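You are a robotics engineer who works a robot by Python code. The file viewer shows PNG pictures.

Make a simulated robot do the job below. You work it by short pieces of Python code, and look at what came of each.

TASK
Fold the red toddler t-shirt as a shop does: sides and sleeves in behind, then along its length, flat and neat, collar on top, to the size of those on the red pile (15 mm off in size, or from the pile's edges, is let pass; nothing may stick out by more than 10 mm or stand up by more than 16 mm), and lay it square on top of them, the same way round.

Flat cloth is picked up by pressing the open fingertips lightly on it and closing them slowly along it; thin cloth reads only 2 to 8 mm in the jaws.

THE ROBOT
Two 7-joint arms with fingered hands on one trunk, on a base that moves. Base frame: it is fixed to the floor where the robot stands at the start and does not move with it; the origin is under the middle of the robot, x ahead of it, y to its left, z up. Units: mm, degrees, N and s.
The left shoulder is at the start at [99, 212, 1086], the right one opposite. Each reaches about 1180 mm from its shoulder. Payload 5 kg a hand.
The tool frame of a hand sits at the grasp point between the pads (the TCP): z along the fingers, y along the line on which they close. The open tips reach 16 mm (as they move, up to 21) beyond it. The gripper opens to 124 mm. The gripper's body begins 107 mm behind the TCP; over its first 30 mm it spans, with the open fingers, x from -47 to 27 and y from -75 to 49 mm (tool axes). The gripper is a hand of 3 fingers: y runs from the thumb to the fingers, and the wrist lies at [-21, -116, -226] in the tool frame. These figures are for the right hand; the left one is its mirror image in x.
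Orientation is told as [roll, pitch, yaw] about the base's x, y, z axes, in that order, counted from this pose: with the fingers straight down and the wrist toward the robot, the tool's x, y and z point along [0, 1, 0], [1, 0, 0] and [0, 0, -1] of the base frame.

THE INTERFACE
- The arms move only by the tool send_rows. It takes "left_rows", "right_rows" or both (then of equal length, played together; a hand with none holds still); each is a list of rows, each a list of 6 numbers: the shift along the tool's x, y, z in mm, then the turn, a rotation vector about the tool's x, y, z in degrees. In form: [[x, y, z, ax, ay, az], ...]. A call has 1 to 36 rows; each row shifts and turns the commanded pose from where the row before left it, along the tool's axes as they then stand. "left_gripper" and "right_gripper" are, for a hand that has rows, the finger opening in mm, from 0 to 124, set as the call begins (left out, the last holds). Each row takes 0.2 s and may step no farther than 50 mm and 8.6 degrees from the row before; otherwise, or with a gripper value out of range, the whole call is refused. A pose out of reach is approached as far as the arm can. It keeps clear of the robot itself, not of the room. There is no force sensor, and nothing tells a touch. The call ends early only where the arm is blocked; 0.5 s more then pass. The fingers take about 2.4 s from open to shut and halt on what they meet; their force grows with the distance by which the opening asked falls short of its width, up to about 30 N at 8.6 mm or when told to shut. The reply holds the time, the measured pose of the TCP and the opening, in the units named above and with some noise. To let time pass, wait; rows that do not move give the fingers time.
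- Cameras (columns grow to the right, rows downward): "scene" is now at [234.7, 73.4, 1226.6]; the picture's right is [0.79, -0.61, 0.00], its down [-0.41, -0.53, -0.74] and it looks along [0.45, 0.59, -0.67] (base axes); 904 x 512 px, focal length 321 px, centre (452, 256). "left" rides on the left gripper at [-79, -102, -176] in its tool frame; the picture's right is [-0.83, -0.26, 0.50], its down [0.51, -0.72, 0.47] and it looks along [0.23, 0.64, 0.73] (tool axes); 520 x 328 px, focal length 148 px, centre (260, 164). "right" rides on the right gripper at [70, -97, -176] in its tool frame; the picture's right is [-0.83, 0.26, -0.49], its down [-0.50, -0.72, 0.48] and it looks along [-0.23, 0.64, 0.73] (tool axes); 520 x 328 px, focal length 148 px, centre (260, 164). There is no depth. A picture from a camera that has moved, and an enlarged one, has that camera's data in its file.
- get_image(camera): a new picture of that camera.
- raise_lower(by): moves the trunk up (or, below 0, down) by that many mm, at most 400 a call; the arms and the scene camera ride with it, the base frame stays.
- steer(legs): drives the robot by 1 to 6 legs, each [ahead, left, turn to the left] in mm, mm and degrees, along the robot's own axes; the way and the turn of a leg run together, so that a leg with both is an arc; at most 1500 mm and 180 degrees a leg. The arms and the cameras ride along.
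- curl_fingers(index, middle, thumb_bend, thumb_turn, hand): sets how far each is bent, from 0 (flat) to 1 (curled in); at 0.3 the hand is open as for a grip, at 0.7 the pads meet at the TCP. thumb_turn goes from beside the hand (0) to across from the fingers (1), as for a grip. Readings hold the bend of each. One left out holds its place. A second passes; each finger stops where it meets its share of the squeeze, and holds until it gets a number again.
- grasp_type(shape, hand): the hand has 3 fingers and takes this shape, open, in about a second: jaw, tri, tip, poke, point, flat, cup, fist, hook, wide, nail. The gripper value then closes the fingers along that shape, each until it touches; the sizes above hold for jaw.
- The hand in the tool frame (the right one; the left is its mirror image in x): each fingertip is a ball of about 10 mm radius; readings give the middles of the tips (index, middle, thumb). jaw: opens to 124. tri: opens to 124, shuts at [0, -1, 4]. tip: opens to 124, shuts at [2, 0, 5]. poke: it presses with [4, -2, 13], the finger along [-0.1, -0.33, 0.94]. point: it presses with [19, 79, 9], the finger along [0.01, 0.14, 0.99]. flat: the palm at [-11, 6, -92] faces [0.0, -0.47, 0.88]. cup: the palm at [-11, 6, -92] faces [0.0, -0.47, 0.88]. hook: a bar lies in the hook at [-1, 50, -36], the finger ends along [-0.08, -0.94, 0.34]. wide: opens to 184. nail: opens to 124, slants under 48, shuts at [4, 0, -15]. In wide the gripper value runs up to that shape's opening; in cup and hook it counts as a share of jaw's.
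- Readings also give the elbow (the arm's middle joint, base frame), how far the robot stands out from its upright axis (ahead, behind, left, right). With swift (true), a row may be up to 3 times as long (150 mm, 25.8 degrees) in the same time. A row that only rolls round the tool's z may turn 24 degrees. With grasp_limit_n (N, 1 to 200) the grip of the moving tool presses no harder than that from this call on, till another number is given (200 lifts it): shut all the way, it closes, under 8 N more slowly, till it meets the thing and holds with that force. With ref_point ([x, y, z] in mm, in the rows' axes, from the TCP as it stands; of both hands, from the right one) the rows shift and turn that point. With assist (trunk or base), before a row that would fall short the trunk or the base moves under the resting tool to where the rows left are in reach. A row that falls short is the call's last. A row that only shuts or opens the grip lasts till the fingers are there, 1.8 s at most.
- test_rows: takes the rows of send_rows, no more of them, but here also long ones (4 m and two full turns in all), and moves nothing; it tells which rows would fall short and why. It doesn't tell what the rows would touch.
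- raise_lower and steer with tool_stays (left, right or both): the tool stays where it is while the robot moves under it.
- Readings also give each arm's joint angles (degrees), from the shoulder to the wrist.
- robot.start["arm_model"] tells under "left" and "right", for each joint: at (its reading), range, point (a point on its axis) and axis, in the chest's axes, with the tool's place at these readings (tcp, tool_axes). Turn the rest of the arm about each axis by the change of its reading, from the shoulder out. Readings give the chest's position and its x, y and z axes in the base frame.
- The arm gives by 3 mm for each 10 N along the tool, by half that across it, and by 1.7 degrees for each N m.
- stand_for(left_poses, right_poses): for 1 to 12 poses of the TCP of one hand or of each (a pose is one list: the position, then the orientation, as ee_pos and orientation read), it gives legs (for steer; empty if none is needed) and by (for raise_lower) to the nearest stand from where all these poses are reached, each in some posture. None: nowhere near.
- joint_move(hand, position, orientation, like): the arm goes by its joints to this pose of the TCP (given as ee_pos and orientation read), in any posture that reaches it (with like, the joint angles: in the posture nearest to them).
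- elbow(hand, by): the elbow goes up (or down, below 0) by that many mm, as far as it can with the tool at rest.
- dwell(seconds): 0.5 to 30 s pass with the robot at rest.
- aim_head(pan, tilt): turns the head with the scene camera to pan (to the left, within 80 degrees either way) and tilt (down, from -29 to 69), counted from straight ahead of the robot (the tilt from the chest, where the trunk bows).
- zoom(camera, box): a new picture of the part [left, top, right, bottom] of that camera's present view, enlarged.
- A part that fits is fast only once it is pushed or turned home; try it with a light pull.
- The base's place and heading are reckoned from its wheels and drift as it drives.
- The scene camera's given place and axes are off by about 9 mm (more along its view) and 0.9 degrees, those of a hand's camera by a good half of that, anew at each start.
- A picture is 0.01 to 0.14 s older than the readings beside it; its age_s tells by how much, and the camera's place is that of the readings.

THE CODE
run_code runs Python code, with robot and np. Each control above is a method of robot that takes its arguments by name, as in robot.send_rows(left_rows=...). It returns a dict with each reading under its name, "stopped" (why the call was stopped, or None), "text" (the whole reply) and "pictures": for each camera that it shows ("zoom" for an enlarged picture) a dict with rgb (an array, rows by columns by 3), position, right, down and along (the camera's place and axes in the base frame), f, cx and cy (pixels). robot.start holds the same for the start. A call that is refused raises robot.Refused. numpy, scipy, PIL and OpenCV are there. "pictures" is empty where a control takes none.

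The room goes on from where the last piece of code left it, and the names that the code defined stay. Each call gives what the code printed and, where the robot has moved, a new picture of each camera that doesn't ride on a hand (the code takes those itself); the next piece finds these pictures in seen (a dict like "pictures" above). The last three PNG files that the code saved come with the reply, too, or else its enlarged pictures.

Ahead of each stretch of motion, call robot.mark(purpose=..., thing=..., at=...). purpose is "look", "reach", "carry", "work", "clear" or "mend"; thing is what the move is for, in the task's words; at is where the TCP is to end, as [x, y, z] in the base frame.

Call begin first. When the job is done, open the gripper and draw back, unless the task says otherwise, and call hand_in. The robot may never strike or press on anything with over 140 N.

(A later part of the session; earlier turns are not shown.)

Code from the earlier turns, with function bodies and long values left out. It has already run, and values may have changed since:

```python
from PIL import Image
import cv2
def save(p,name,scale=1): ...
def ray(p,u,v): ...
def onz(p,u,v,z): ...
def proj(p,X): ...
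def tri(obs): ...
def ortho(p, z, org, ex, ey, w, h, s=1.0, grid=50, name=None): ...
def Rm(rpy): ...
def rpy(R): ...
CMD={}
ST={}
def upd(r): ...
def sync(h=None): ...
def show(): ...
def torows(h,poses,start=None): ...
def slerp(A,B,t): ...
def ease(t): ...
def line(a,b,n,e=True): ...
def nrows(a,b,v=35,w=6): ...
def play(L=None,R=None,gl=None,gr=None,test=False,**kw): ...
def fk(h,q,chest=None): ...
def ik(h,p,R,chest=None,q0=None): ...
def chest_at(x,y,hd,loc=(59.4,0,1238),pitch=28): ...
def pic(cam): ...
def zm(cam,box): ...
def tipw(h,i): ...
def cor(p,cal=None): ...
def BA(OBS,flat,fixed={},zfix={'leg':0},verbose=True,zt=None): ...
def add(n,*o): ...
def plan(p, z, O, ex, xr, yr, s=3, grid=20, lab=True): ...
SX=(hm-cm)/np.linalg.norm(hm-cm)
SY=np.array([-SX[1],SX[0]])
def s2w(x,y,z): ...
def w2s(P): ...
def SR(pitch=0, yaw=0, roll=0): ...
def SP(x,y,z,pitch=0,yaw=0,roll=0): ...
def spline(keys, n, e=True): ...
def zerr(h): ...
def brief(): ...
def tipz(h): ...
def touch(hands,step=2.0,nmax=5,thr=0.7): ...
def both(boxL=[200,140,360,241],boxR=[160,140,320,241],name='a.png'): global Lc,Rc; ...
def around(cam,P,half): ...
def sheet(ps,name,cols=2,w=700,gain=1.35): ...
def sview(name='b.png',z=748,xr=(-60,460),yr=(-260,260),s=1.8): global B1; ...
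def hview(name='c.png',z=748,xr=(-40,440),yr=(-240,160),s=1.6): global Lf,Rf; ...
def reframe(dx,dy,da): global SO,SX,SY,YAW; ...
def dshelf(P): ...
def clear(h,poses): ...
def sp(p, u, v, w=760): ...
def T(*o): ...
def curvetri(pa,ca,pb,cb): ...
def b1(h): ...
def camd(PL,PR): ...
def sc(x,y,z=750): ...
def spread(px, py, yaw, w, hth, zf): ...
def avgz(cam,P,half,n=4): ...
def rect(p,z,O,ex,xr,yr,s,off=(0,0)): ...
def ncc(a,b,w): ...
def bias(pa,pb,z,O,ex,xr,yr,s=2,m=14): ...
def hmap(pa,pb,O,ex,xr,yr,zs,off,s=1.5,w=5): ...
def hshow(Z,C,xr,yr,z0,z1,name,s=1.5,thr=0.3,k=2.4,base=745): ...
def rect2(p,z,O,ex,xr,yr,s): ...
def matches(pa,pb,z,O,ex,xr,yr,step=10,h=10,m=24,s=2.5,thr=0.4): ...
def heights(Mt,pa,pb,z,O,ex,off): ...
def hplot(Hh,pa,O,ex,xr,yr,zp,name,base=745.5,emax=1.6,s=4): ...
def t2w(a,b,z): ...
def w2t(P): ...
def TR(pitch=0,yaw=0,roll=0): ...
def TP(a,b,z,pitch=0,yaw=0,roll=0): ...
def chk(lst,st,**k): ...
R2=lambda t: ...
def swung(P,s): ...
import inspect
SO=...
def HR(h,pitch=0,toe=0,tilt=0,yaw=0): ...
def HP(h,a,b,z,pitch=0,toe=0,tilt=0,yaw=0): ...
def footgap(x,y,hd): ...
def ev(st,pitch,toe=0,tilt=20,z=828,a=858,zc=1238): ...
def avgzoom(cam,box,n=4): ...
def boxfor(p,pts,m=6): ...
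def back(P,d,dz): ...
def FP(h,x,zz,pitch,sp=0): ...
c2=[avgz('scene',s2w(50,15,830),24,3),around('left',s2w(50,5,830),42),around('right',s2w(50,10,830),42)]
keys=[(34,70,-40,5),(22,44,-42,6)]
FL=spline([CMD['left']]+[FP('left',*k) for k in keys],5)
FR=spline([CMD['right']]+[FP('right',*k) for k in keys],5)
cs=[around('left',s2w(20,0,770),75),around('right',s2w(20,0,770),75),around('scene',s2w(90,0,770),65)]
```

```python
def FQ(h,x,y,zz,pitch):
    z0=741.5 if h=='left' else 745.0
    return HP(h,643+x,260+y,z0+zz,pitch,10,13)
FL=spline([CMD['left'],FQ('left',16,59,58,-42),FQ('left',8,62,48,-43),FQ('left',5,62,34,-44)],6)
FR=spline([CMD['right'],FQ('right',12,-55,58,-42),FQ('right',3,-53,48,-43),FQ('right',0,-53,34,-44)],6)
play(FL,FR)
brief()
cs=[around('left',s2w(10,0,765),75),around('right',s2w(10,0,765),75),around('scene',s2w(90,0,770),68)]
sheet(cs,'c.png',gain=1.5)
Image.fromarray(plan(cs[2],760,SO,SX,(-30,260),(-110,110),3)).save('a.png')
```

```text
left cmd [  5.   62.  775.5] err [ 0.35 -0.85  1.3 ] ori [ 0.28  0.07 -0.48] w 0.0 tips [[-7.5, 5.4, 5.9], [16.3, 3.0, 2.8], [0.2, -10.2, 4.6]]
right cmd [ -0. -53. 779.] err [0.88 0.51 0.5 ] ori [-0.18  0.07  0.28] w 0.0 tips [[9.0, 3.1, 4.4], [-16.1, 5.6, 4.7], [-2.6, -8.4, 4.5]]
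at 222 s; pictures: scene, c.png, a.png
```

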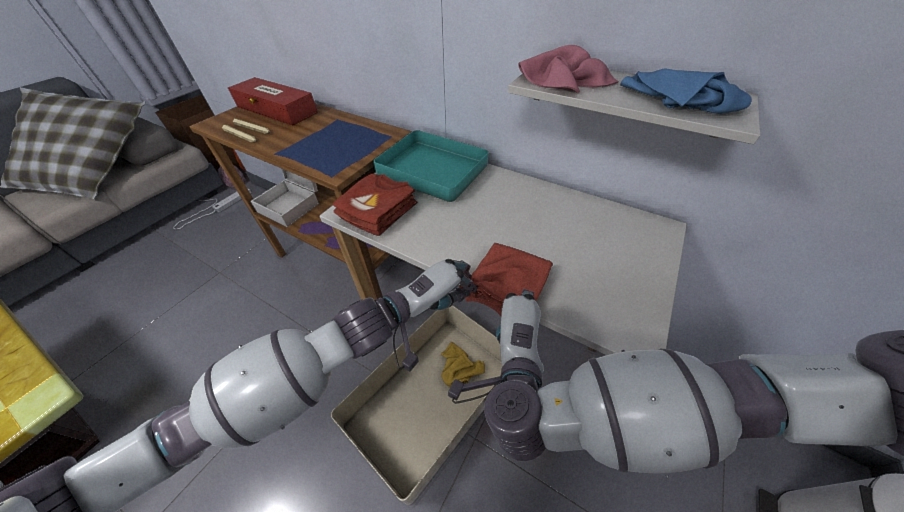

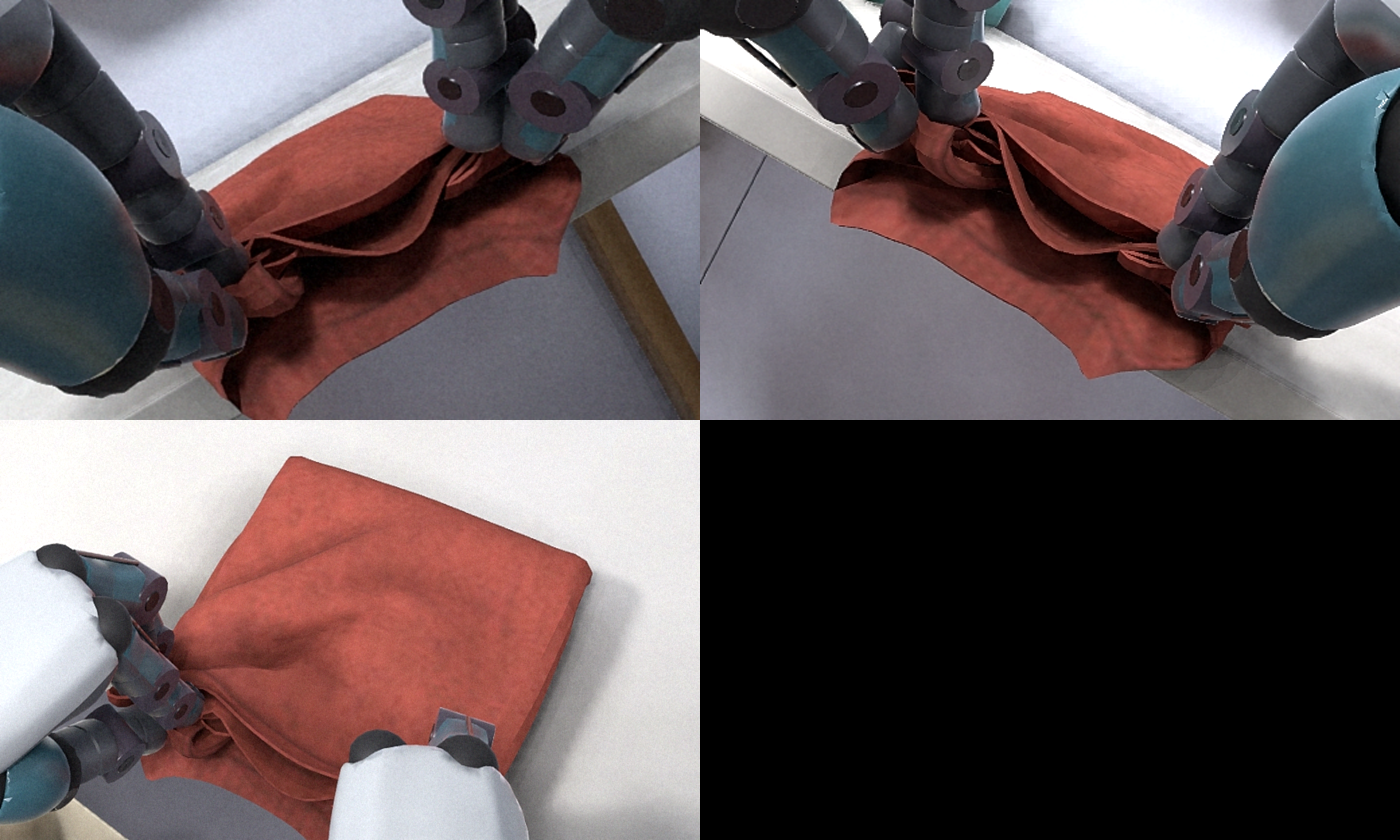

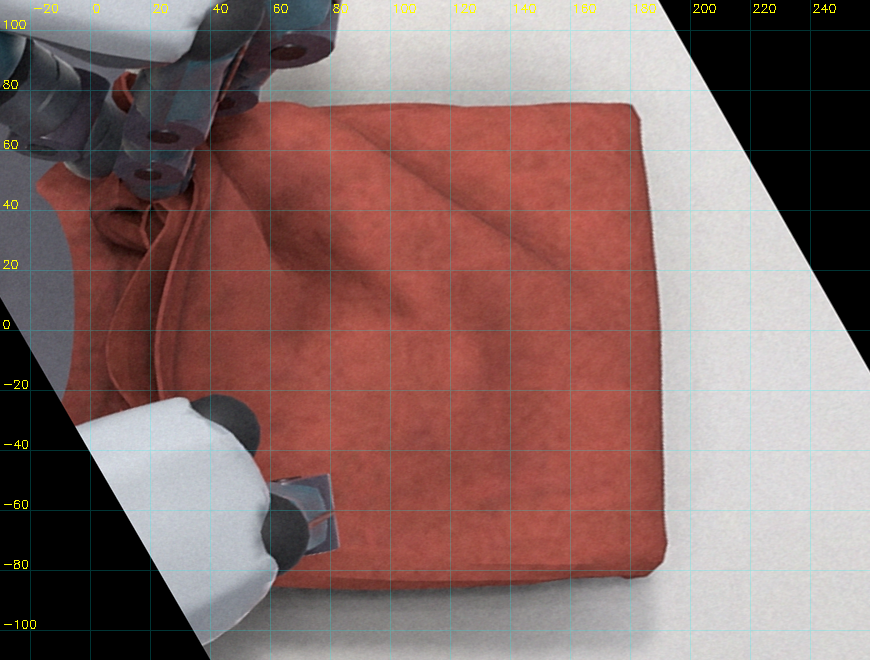

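```python
robot.mark(purpose='clear',thing='hem of the red toddler t-shirt',at=[float(v) for v in FQ('left',-40,62,34,-44)[0]])
FL=[FQ('left',x,62,zz,-44) for x,zz in [(6,35),(6,37),(0,37),(-12,36),(-28,35),(-40,34)]]
FR=[FQ('right',x,-53,zz,-44) for x,zz in [(1,35),(1,37),(-5,37),(-17,36),(-31,35),(-40,34)]]
play(FL,FR,gl=30,gr=30)
brief()
cs=[around('left',s2w(10,0,762),70),around('right',s2w(10,0,762),70),around('scene',s2w(90,0,765),68)]
sheet(cs,'c.png',gain=1.5)
Image.fromarray(plan(cs[2],760,SO,SX,(-30,260),(-110,110),3)).save('a.png')
```

```text
left cmd [-40.   62.  775.5] err [ 0.   -0.87  1.4 ] ori [ 0.28  0.07 -0.38] w 30.2 tips [[-7.8, 25.2, 4.9], [16.3, 25.8, 5.1], [-0.3, -26.5, 2.7]]
right cmd [-40. -53. 779.] err [1.01 1.03 0.8 ] ori [-0.18  0.07  0.28] w 28.9 tips [[7.3, 24.8, 5.4], [-15.5, 25.0, 5.4], [-0.2, -26.6, 3.8]]
at 224 s; pictures: scene, c.png, a.png
```

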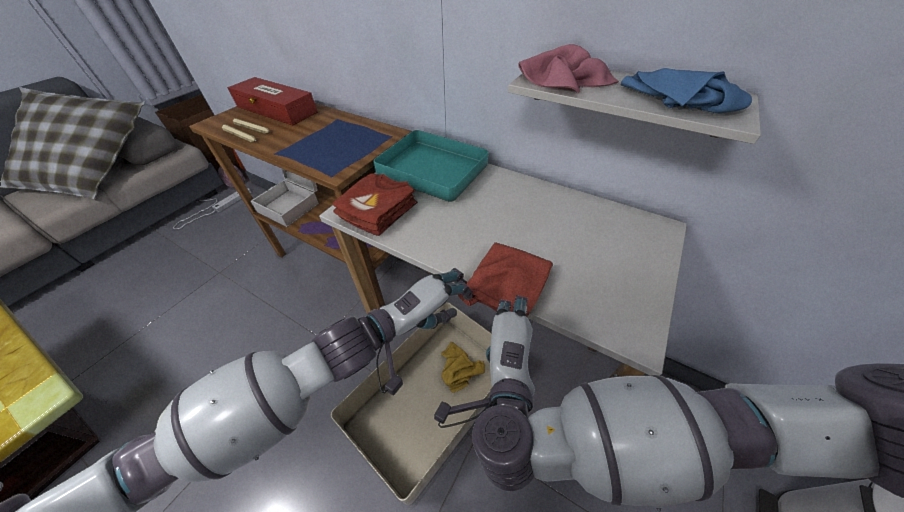

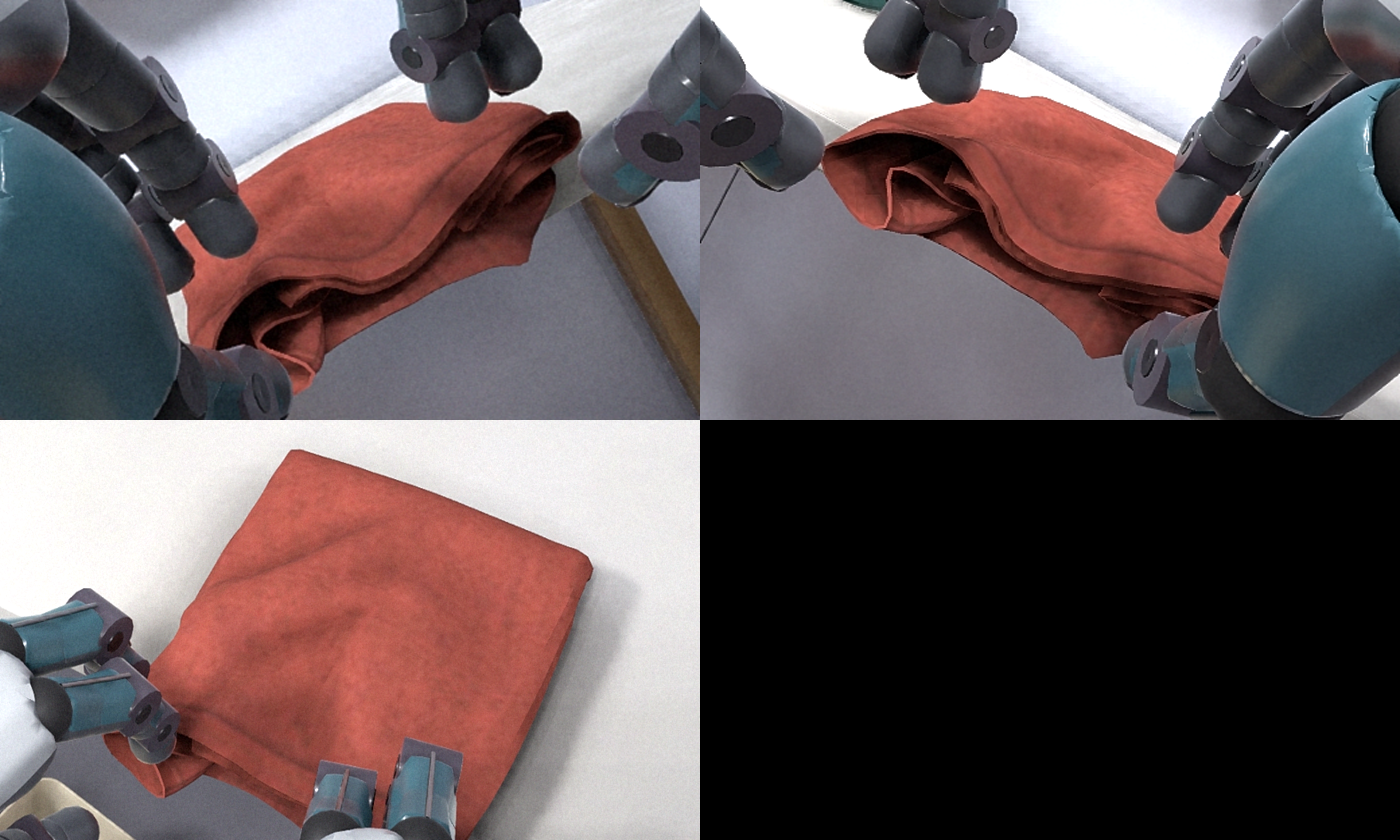

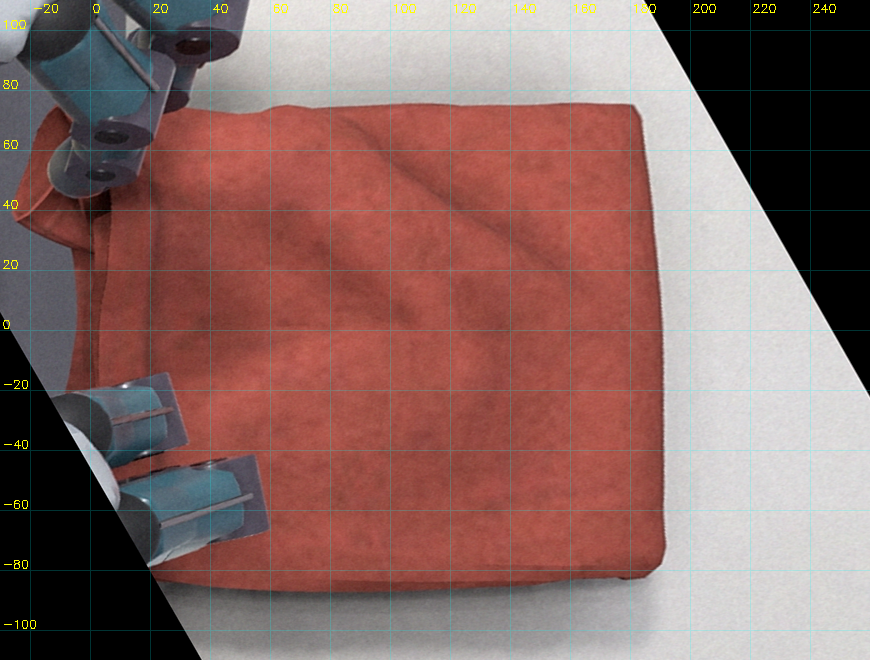

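```python
c2=[avgz('scene',s2w(0,45,760),22,3),avgz('left',s2w(0,35,760),34,3),avgz('right',s2w(0,45,760),30,3),avgz('left',s2w(0,-55,760),30,3)]
sheet(c2,'c.png',gain=1.7)
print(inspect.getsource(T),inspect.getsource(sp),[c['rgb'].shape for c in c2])
```

```text
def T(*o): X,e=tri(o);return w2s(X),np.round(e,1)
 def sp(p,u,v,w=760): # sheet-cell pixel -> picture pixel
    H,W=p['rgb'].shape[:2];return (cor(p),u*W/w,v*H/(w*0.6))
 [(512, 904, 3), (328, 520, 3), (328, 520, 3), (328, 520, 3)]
at 224 s; pictures: c.png
```

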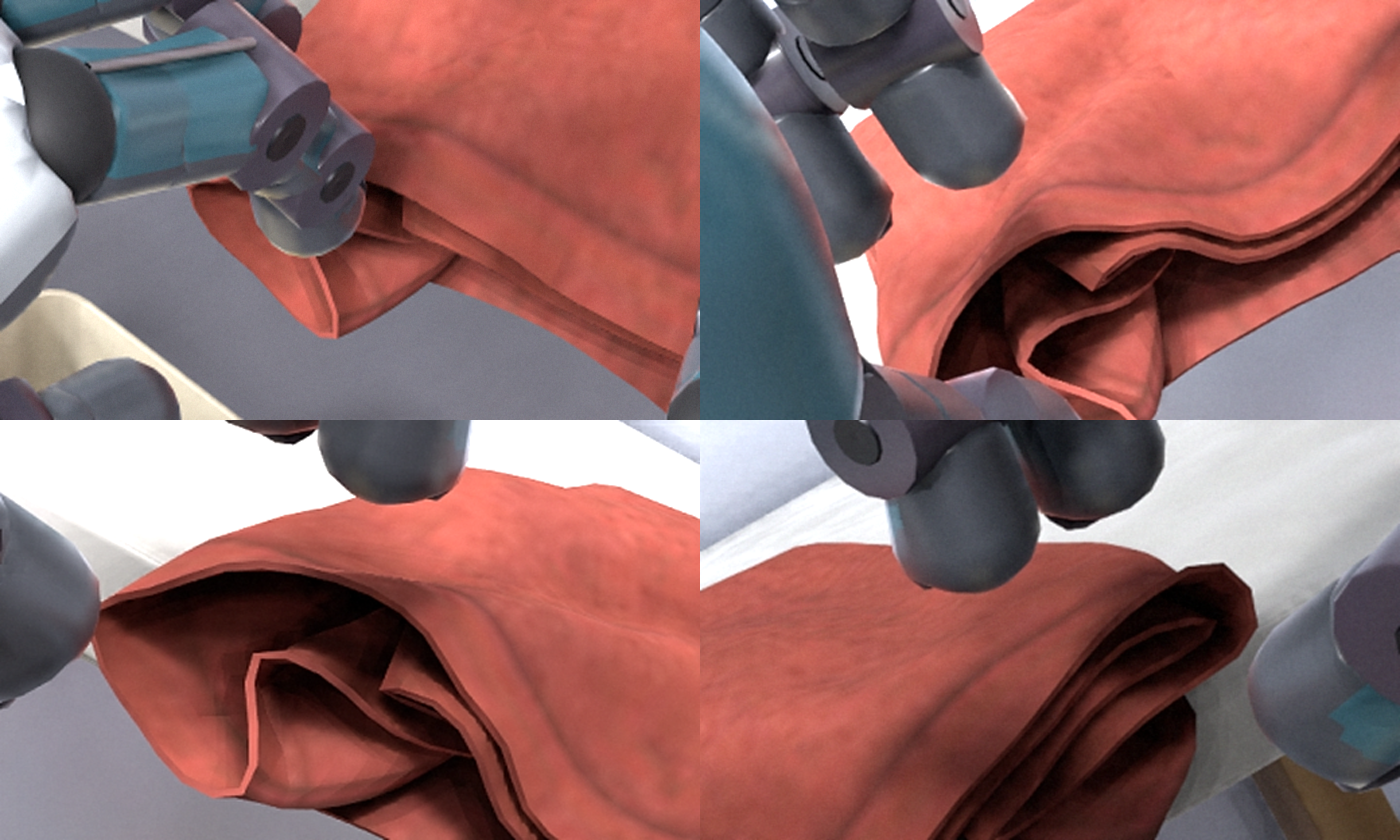

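```python
S_=lambda p,u,v:sp(p,u,v,700)
print('corner',T(S_(c2[0],335,336),S_(c2[2],242,375)))
print('apex',T(S_(c2[0],318,262),S_(c2[2],256,233)),T(S_(c2[1],324,355),S_(c2[2],256,233)))
print('leftmost',T(S_(c2[0],188,190),S_(c2[2],98,205)))
print('inner ply corner',T(S_(c2[0],404,226),S_(c2[2],383,270)),T(S_(c2[1],390,289),S_(c2[2],383,270)))
print('right collar tip',T(S_(cs[0],528,262),S_(cs[1],392,357)))
for c in (c2[0],):
    pass
A=avgzoom('scene',boxfor(pic('scene'),[s2w(x,y,765) for x in (-20,195) for y in (-90,85)]))
Image.fromarray(plan(A,765,SO,SX,(-40,210),(-100,100),4)).save('a.png')
```

```text
corner (array([ -8.59,  45.21, 732.25]), array([0.4, 0.4]))
apex (array([ -9.92,  50.8 , 753.53]), array([2.4, 2.4])) (array([-14.15,  52.02, 751.  ]), array([3.7, 3.7]))
leftmost (array([ -0.69,  81.08, 741.42]), array([0., 0.]))
inner ply corner (array([  6.04,  39.19, 752.33]), array([0.4, 0.4])) (array([ -1.37,  37.48, 750.76]), array([3.9, 3.9]))
right collar tip (array([ -8.33, -39.53, 723.6 ]), array([4., 4.]))
at 224 s; pictures: a.png
```

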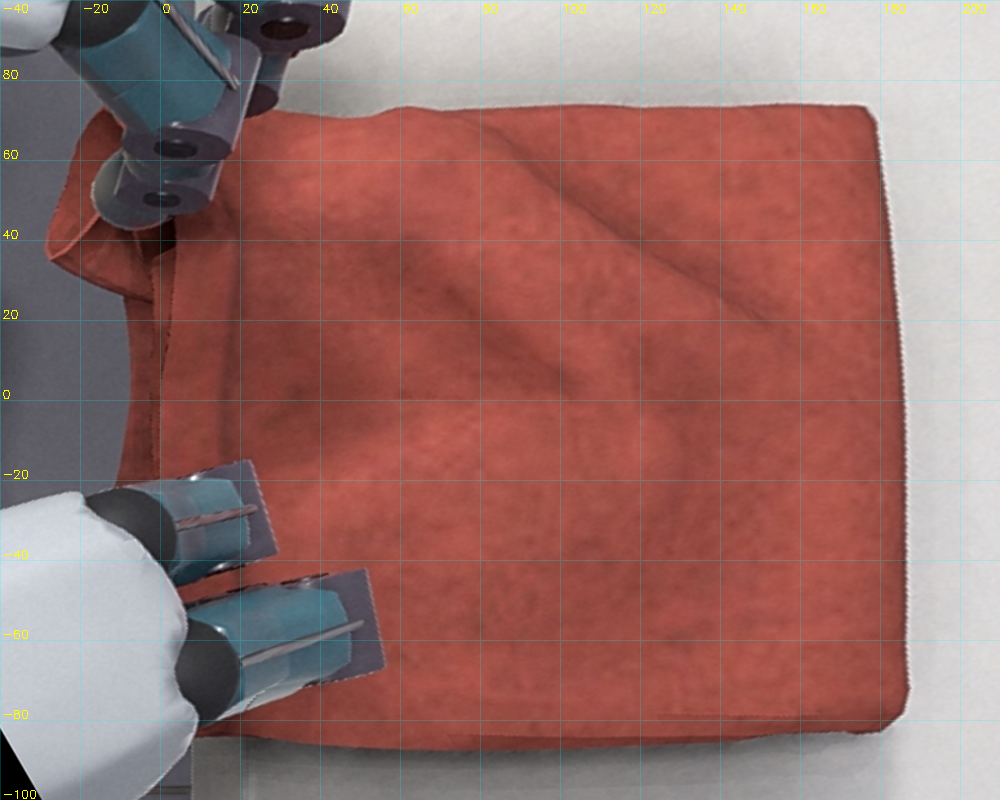

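```python
def elev(p,x0,yr=(-110,110),zr=(720,810),s=4):
    # front elevation on the plane x=x0 of the shirt frame, seen from the robot (left = +y)
    q=cor(p);ys=np.arange(yr[1],yr[0],-1/s);zs=np.arange(zr[1],zr[0],-1/s)
    Y,Z=np.meshgrid(ys,zs);P=np.stack([SO[0]+SX[0]*x0+SY[0]*Y,SO[1]+SX[1]*x0+SY[1]*Y,Z],-1)-np.array(q['position'])
    d=P@np.array(q['along']);u=q['cx']+q['f']*(P@np.array(q['right']))/d;v=q['cy']+q['f']*(P@np.array(q['down']))/d
    im=cv2.remap(np.clip(q['rgb']*1.4,0,255).astype(np.uint8),u.astype(np.float32),v.astype(np.float32),cv2.INTER_CUBIC).copy()
    for z in np.arange(745.5,zr[1],10):
        r=int((zr[1]-z)*s);cv2.line(im,(0,r),(im.shape[1],r),(0,200,200),1);cv2.putText(im,'%d'%(z-745.5),(2,r-2),0,0.4,(255,255,0))
    for y in range(-100,101,20): cv2.putText(im,str(y),(int((yr[1]-y)*s)-8,12),0,0.4,(0,0,255))
    return im
cl=avgz('left',s2w(80,0,770),70,3);cr=avgz('right',s2w(80,0,770),70,3)
print(w2s(cl['position']),w2s(cr['position']))
Image.fromarray(np.vstack([np.hstack([elev(c,x0,s=3) for c in (cl,cr)]) for x0 in (10,125,172)])).save('a.png')
```

```text
[-240.51   44.93  830.  ] [-234.15  -44.7   840.6 ]
at 224 s; pictures: a.png
```

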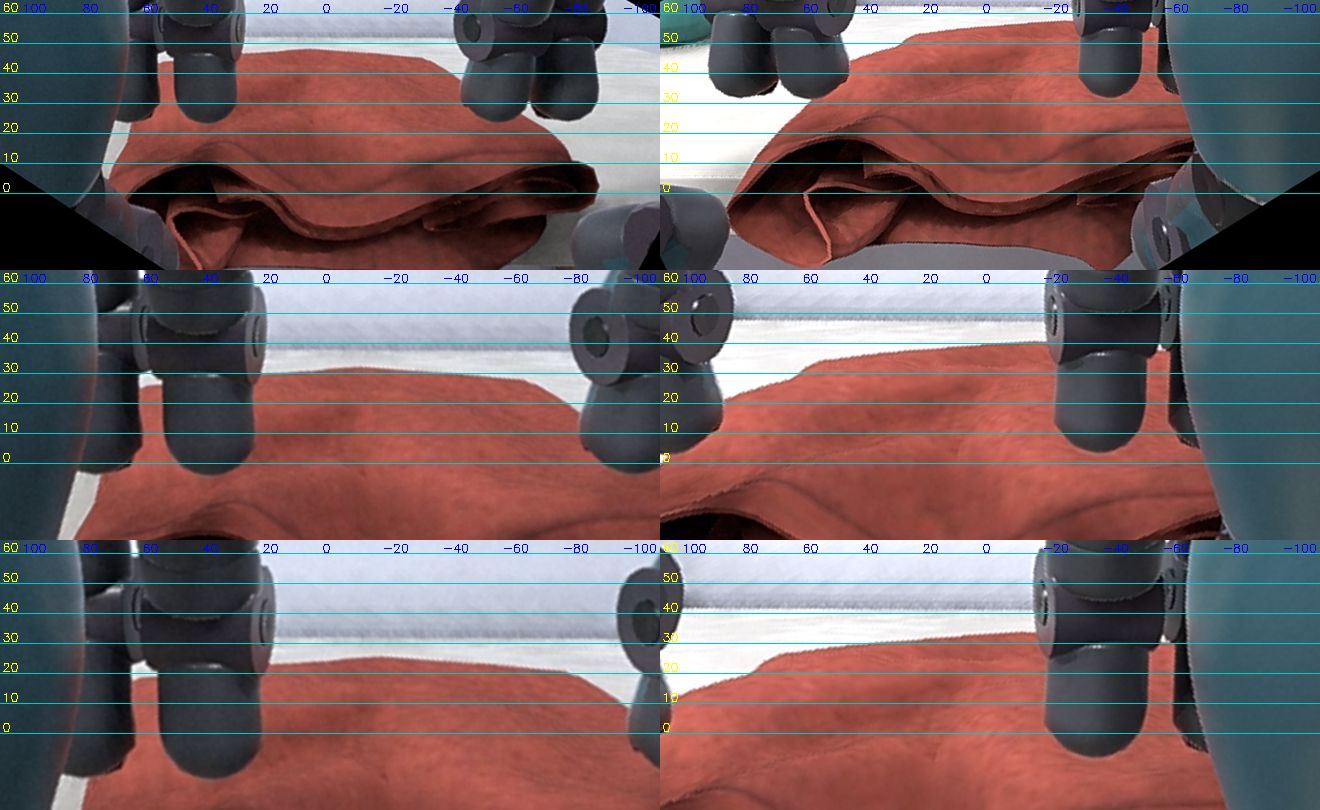

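```python
def thumbP(h,x,y,zz,w,pitch=-44,toe=10,tilt=13):
    R=HR(h,pitch,toe,tilt);z0=741.5 if h=='left' else 745.0
    return (s2w(x,y,z0+zz)-R@np.array([0,-(w/2+11.3),3.3]),R)
print(w2s(CMD['left'][0]+CMD['left'][1]@np.array(ST['left_fingertips'][2])),w2s(CMD['right'][0]+CMD['right'][1]@np.array(ST['right_fingertips'][2])))
Lt=thumbP('left',-24,65,-1,56);Rt=thumbP('right',-40,-55,-22,70)
print(w2s(Lt[0]),w2s(Rt[0]),camd([thumbP('left',-6,36,-1,56)],[Rt]))
robot.mark(purpose='mend',thing='flared hem corner of the red toddler t-shirt',at=[float(v) for v in thumbP('left',-6,38,-1,56)[0]])
play(line(CMD['left'],Lt,5),line(CMD['right'],Rt,5),gl=56,gr=70)
brief()
c2=[avgz('scene',s2w(-10,55,750),24,2),avgz('left',s2w(-5,50,750),40,2),avgz('right',s2w(-10,55,750),36,2)]
sheet(c2,'c.png',gain=1.7)
```

```text
[-57.1   65.72 755.42] [-56.32 -56.97 758.03]
[  1.7   58.91 769.79] [ -9.34 -47.69 757.08] [53.]
left cmd [  1.7   58.91 769.79] err [-0.48 -0.33  1.01] ori [ 0.28  0.17 -0.38] w 54.3 tips [[-7.9, 37.4, 5.2], [16.3, 37.0, 5.1], [0.5, -38.5, 3.5]]
right cmd [ -9.34 -47.69 757.08] err [ 0.5   0.53 -0.08] ori [-0.08  0.07  0.28] w 66.5 tips [[9.7, 44.0, 5.4], [-15.7, 44.1, 4.9], [-0.7, -45.0, 4.0]]
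at 225 s; pictures: scene, c.png
```

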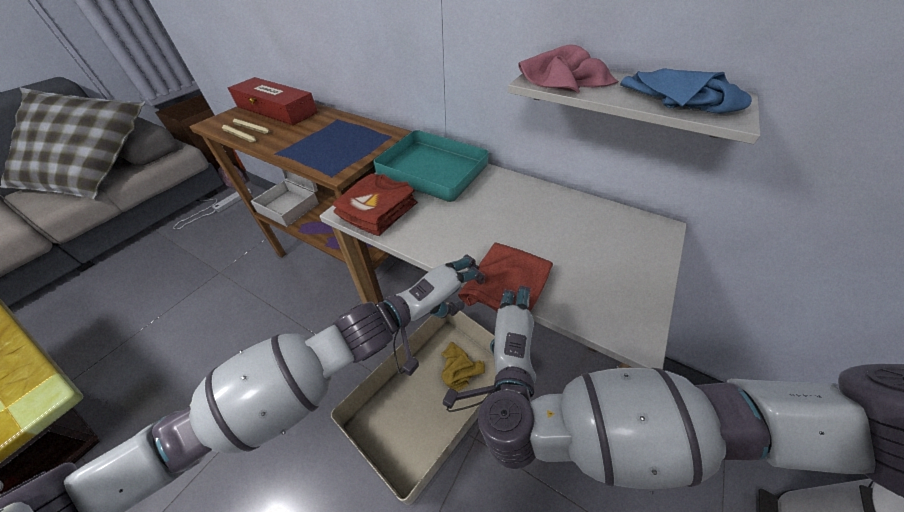

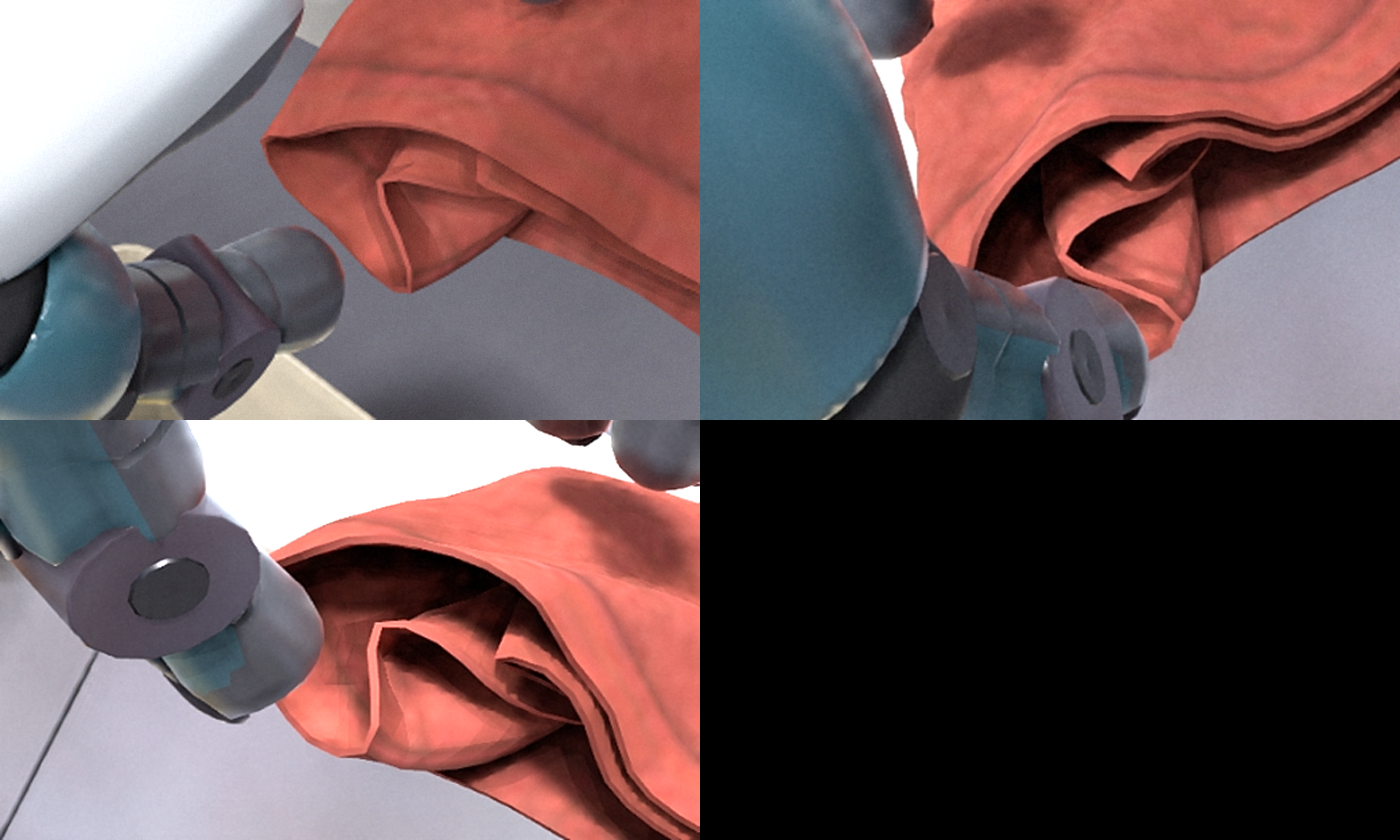

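```python
print('thumb',T(S_(c2[0],290,283),S_(c2[2],265,212)))
print('corner',T(S_(c2[0],408,292),S_(c2[2],368,333)))
print('apex',T(S_(c2[0],382,182),S_(c2[2],376,204)))
print('P',T(S_(c2[0],478,182),S_(c2[2],499,237)))
print('V',T(S_(c2[0],530,212),S_(c2[2],582,303)))
print('arch',T(S_(c2[0],360,127),S_(c2[2],370,122)))
print('cams',w2s(c2[1]['position']),w2s(c2[2]['position']))
```

```text
thumb (array([-27.67,  59.23, 749.01]), array([0.3, 0.3]))
corner (array([ -9.48,  44.78, 733.17]), array([0.3, 0.3]))
apex (array([ -2.2 ,  55.69, 750.28]), array([1.1, 1.1]))
P (array([  5.18,  38.86, 753.22]), array([0.5, 0.5]))
V (array([  7.32,  25.4 , 749.58]), array([2.7, 2.7]))
arch (array([ -1.66,  61.98, 761.87]), array([2.1, 2.1]))
cams [-200.17   41.23  824.9 ] [-204.26  -40.    817.7 ]
at 225 s; pictures: none, as the robot has not moved
```

```python
Ls=[thumbP('left',x,y,zz,56) for x,y,zz in [(-19,70,-6),(-11,71,-9.5),(-8.8,68,-11),(-8.8,61,-11),(-8.8,54,-11),(-8.8,48,-11)]]
play(Ls,None)
b1('left')
c2=[avgz('scene',s2w(-5,45,750),24,2),avgz('left',s2w(-5,40,750),40,2),avgz('right',s2w(-5,45,750),36,2)]
sheet(c2,'c.png',gain=1.7)
```

```text
left cmd [ 16.9   41.91 759.79] err [-0.18 -0.48  1.61] w 54.3 tips [[-7.9, 37.4, 5.2], [16.4, 38.8, 5.1], [0.5, -38.5, 3.5]]
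at 227 s; pictures: scene, c.png
```

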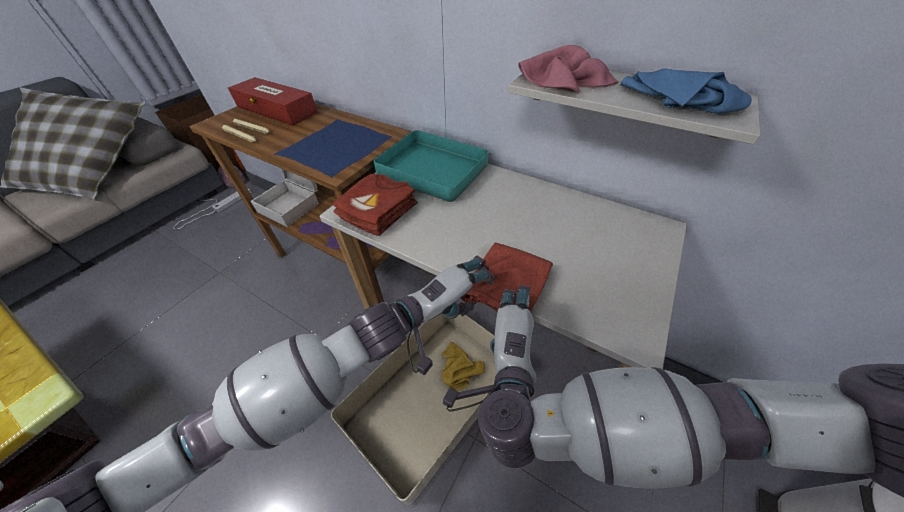

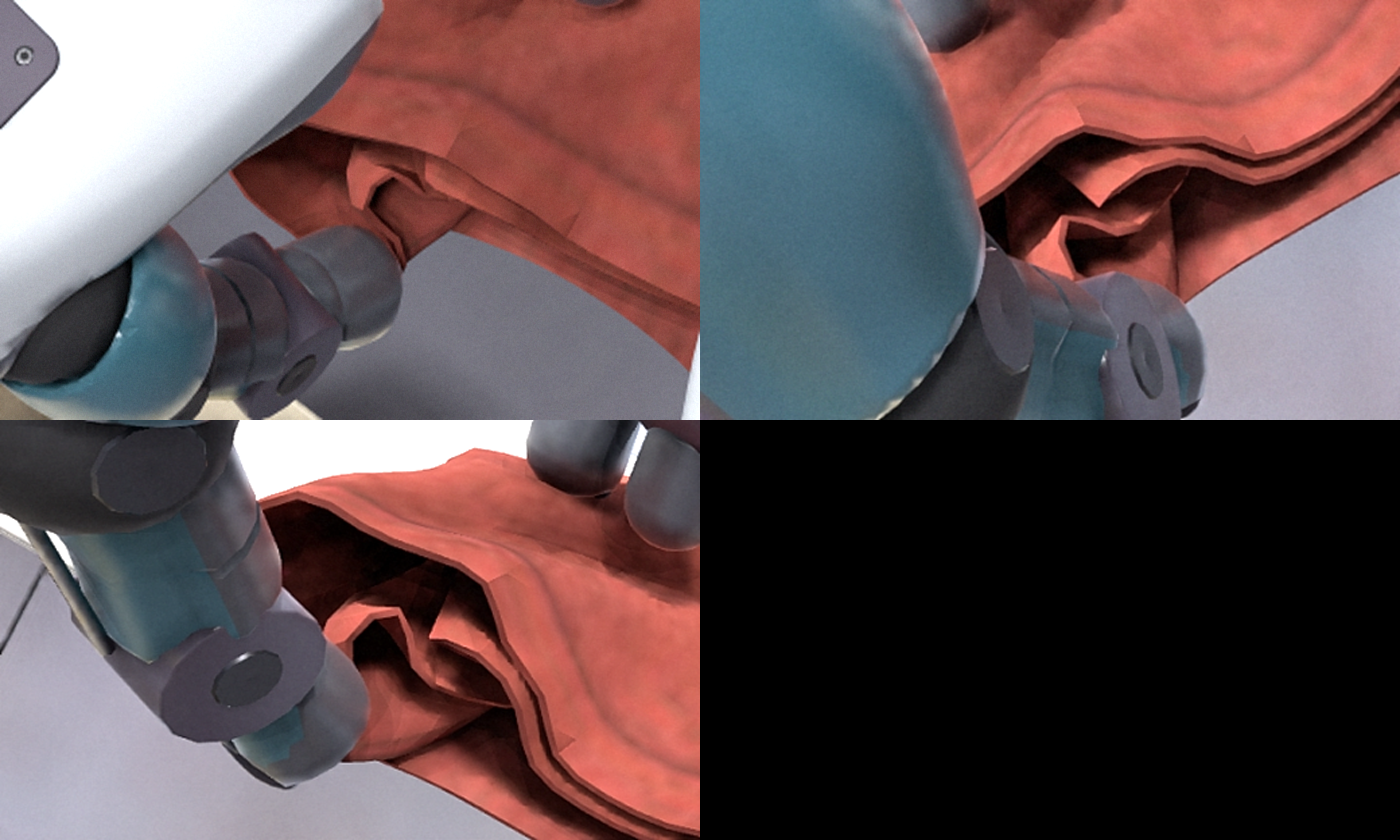

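```python
cs=[around('left',s2w(30,10,762),70),around('right',s2w(30,10,762),70),around('scene',s2w(90,0,765),62)]
sheet(cs,'c.png',gain=1.5)
print([w2s(CMD['left'][0]+CMD['left'][1]@np.array(t)) for t in ST['left_fingertips']])
print('thumb',T(S_(c2[0],348,283),S_(c2[2],312,300)))
print('corner',T(S_(c2[0],404,268),S_(c2[2],350,340)))
```

```text
[array([ 44.57,  26.68, 781.94]), array([ 52.25,  49.78, 781.89]), array([ -7.96,  48.3 , 730.88])]
thumb (array([-10.11,  43.12, 735.84]), array([0.8, 0.8]))
corner (array([  2.18,  38.53, 728.16]), array([0.1, 0.1]))
at 227 s; pictures: c.png
```

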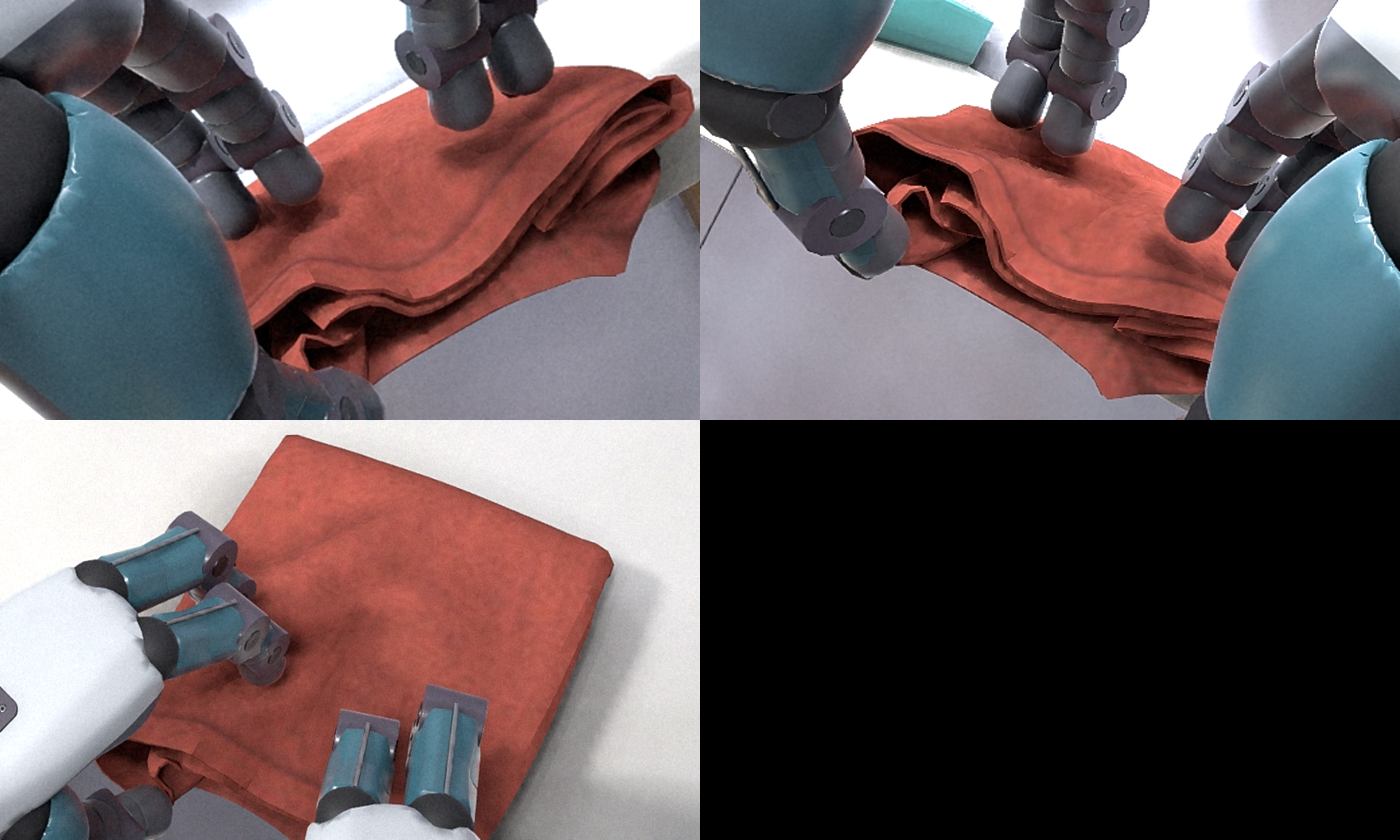

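```python
Ls=[thumbP('left',x,y,zz,56) for x,y,zz in [(-7.5,43,-10),(-7,38,-8),(-9,35,-7),(-17,35,-7),(-27,42,-10),(-34,52,-16),(-36,58,-22)]]
print(camd(Ls,[CMD['right']]*len(Ls)))
Rs=line(CMD['right'],thumbP('right',-40,-60,-22,70),3)+[thumbP('right',-40,-60,-22,70)]*4
print(camd(Ls,Rs))
play(Ls,Rs)
b1('left')
c2=[avgz('scene',s2w(-5,45,750),26,2),avgz('left',s2w(-5,30,750),46,2),avgz('right',s2w(-5,45,750),38,2)]
sheet(c2,'c.png',gain=1.7)
```

```text
[58. 54. 50. 48. 53. 64. 70.]
[60. 57. 55. 53. 58. 69. 75.]
left cmd [-10.3   51.91 748.79] err [-0.36 -0.05  0.81] w 54.5 tips [[-7.9, 37.4, 5.2], [16.4, 38.8, 5.1], [0.5, -38.5, 3.5]]
at 229 s; pictures: scene, c.png
```

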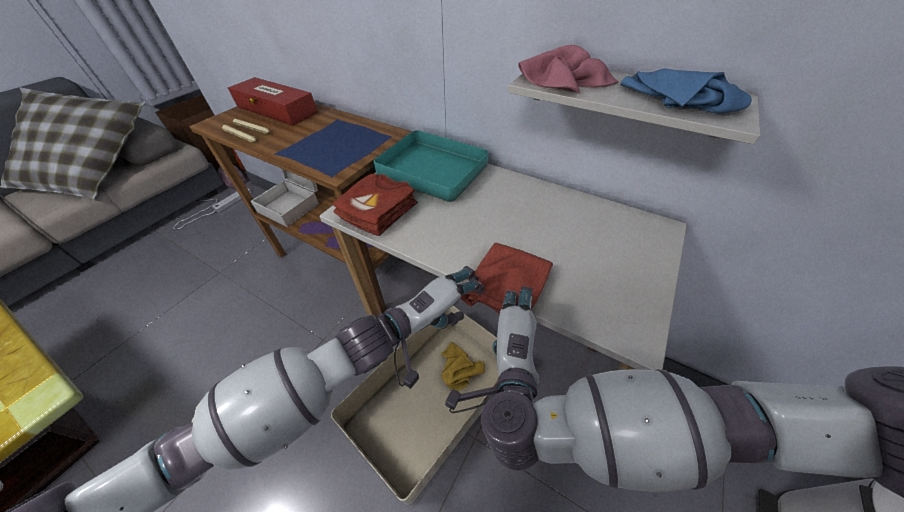

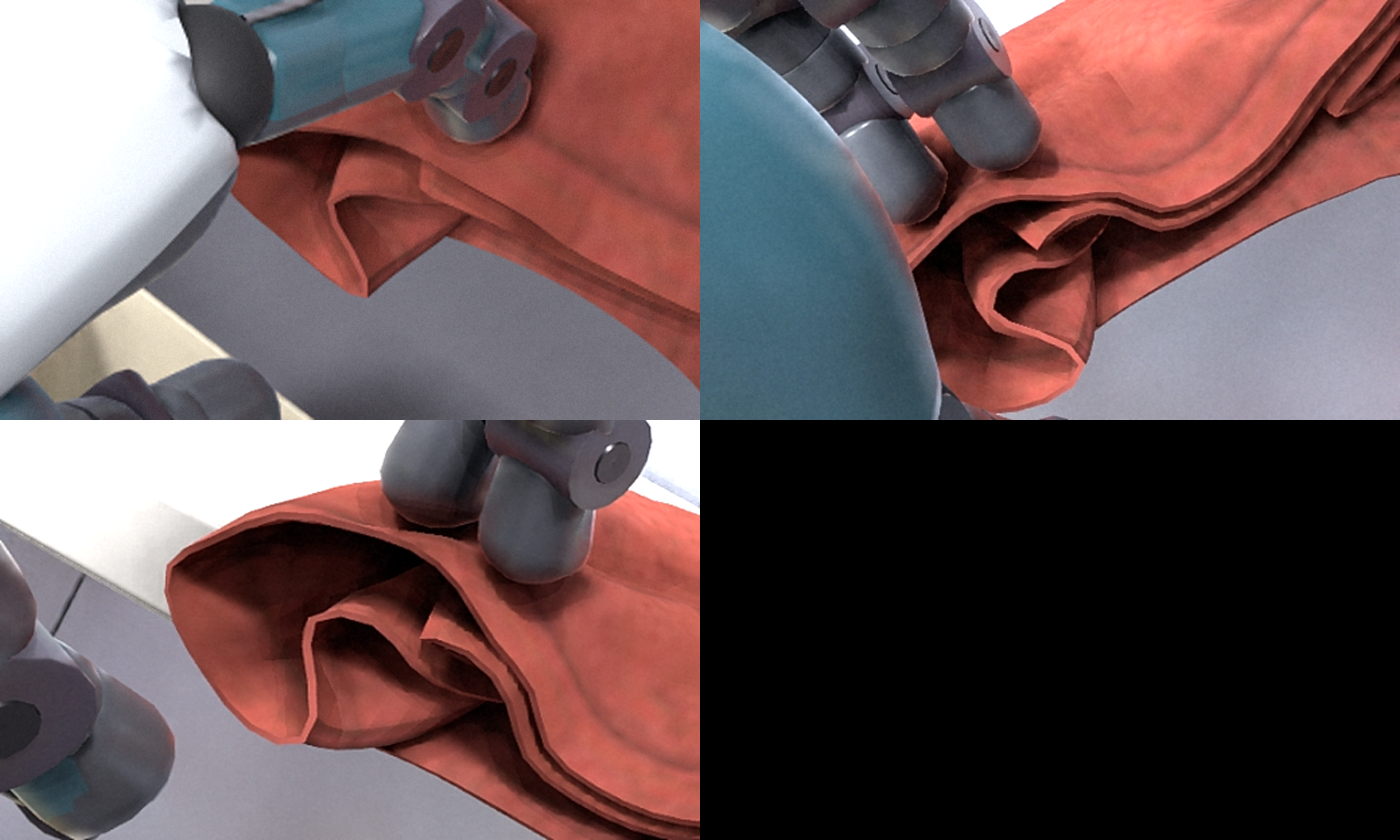

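```python
def tipP(h,x,y,zz,w,pitch=-60,toe=10,tilt=13):
    # pose that puts the middle between index and middle finger balls at (x,y,zz over the table)
    R=HR(h,pitch,toe,tilt);z0=741.5 if h=='left' else 745.0;s=1 if h=='left' else -1
    return (s2w(x,y,z0+zz)-R@np.array([4*s,(w/2+9.7),5.2]),R)
def show_tips(h,P,w):
    s=1 if h=='left' else -1
    return [w2s(P[0]+P[1]@np.array(t)).round().tolist() for t in ([-8*s,w/2+9.7,5],[16*s,w/2+9.7,5],[0,-(w/2+11.3),3.3])]
Rk=[CMD['right'],thumbP('right',-32,-60,-38,84,-54),thumbP('right',-12,-60,-42,84,-60),tipP('right',34,-57,42,84)]
for P in Rk[1:]: print(show_tips('right',P,84))
Rs=spline(Rk,7)
Ls=line(CMD['left'],thumbP('left',-36,56,-18,74,-52),4);Ls+=[Ls[-1]]*3
print(camd(Ls,Rs),show_tips('left',Ls[-1],74))
t=play(Ls,Rs,test=True)
robot.mark(purpose='reach',thing='collar end of the folded red t-shirt',at=[float(v) for v in Rk[-1][0]])
if 'every row' in t['text']:
    play(Ls,Rs,gl=74,gr=84)
    brief()
    cs=[avgz('left',s2w(15,-45,750),48,2),avgz('right',s2w(15,-20,750),60,2),avgz('scene',s2w(60,0,755),62,2)]
    sheet(cs,'c.png',gain=1.6)
```

```text
[[28.0, -34.0, 790.0], [35.0, -57.0, 790.0], [-32.0, -60.0, 707.0]]
[[39.0, -34.0, 791.0], [46.0, -57.0, 792.0], [-12.0, -60.0, 703.0]]
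[[30.0, -46.0, 787.0], [37.0, -69.0, 788.0], [-20.0, -72.0, 698.0]]
[74. 72. 72. 74. 81. 87. 93.] [[21.0, 31.0, 796.0], [27.0, 54.0, 796.0], [-36.0, 56.0, 724.0]]
every row is in reach
left fingertips at the last pose, as now bent (base frame): [[505.0, 513.0, 789.0], [503.0, 537.0, 790.0], [455.0, 516.0, 731.0]]
right fingertips at the last pose, as now bent (base frame): [[545.0, 445.0, 780.0], [560.0, 425.0, 781.0], [515.0, 407.0, 705.0]]
left cmd [ -9.17  48.34 763.06] err [-0.31 -0.6   1.14] ori [ 0.27 -0.1  -0.17] w 71.4 tips [[-8.9, 47.2, 4.3], [16.0, 46.5, 4.6], [-0.7, -47.6, 3.2]]
right cmd [  3.14 -63.29 745.48] err [0.48 0.81 0.32] ori [-0.26  0.13  0.22] w 84.4 tips [[9.2, 51.7, 5.2], [-15.8, 52.1, 5.1], [0.0, -52.5, 3.4]]
at 230 s; pictures: scene, c.png
```

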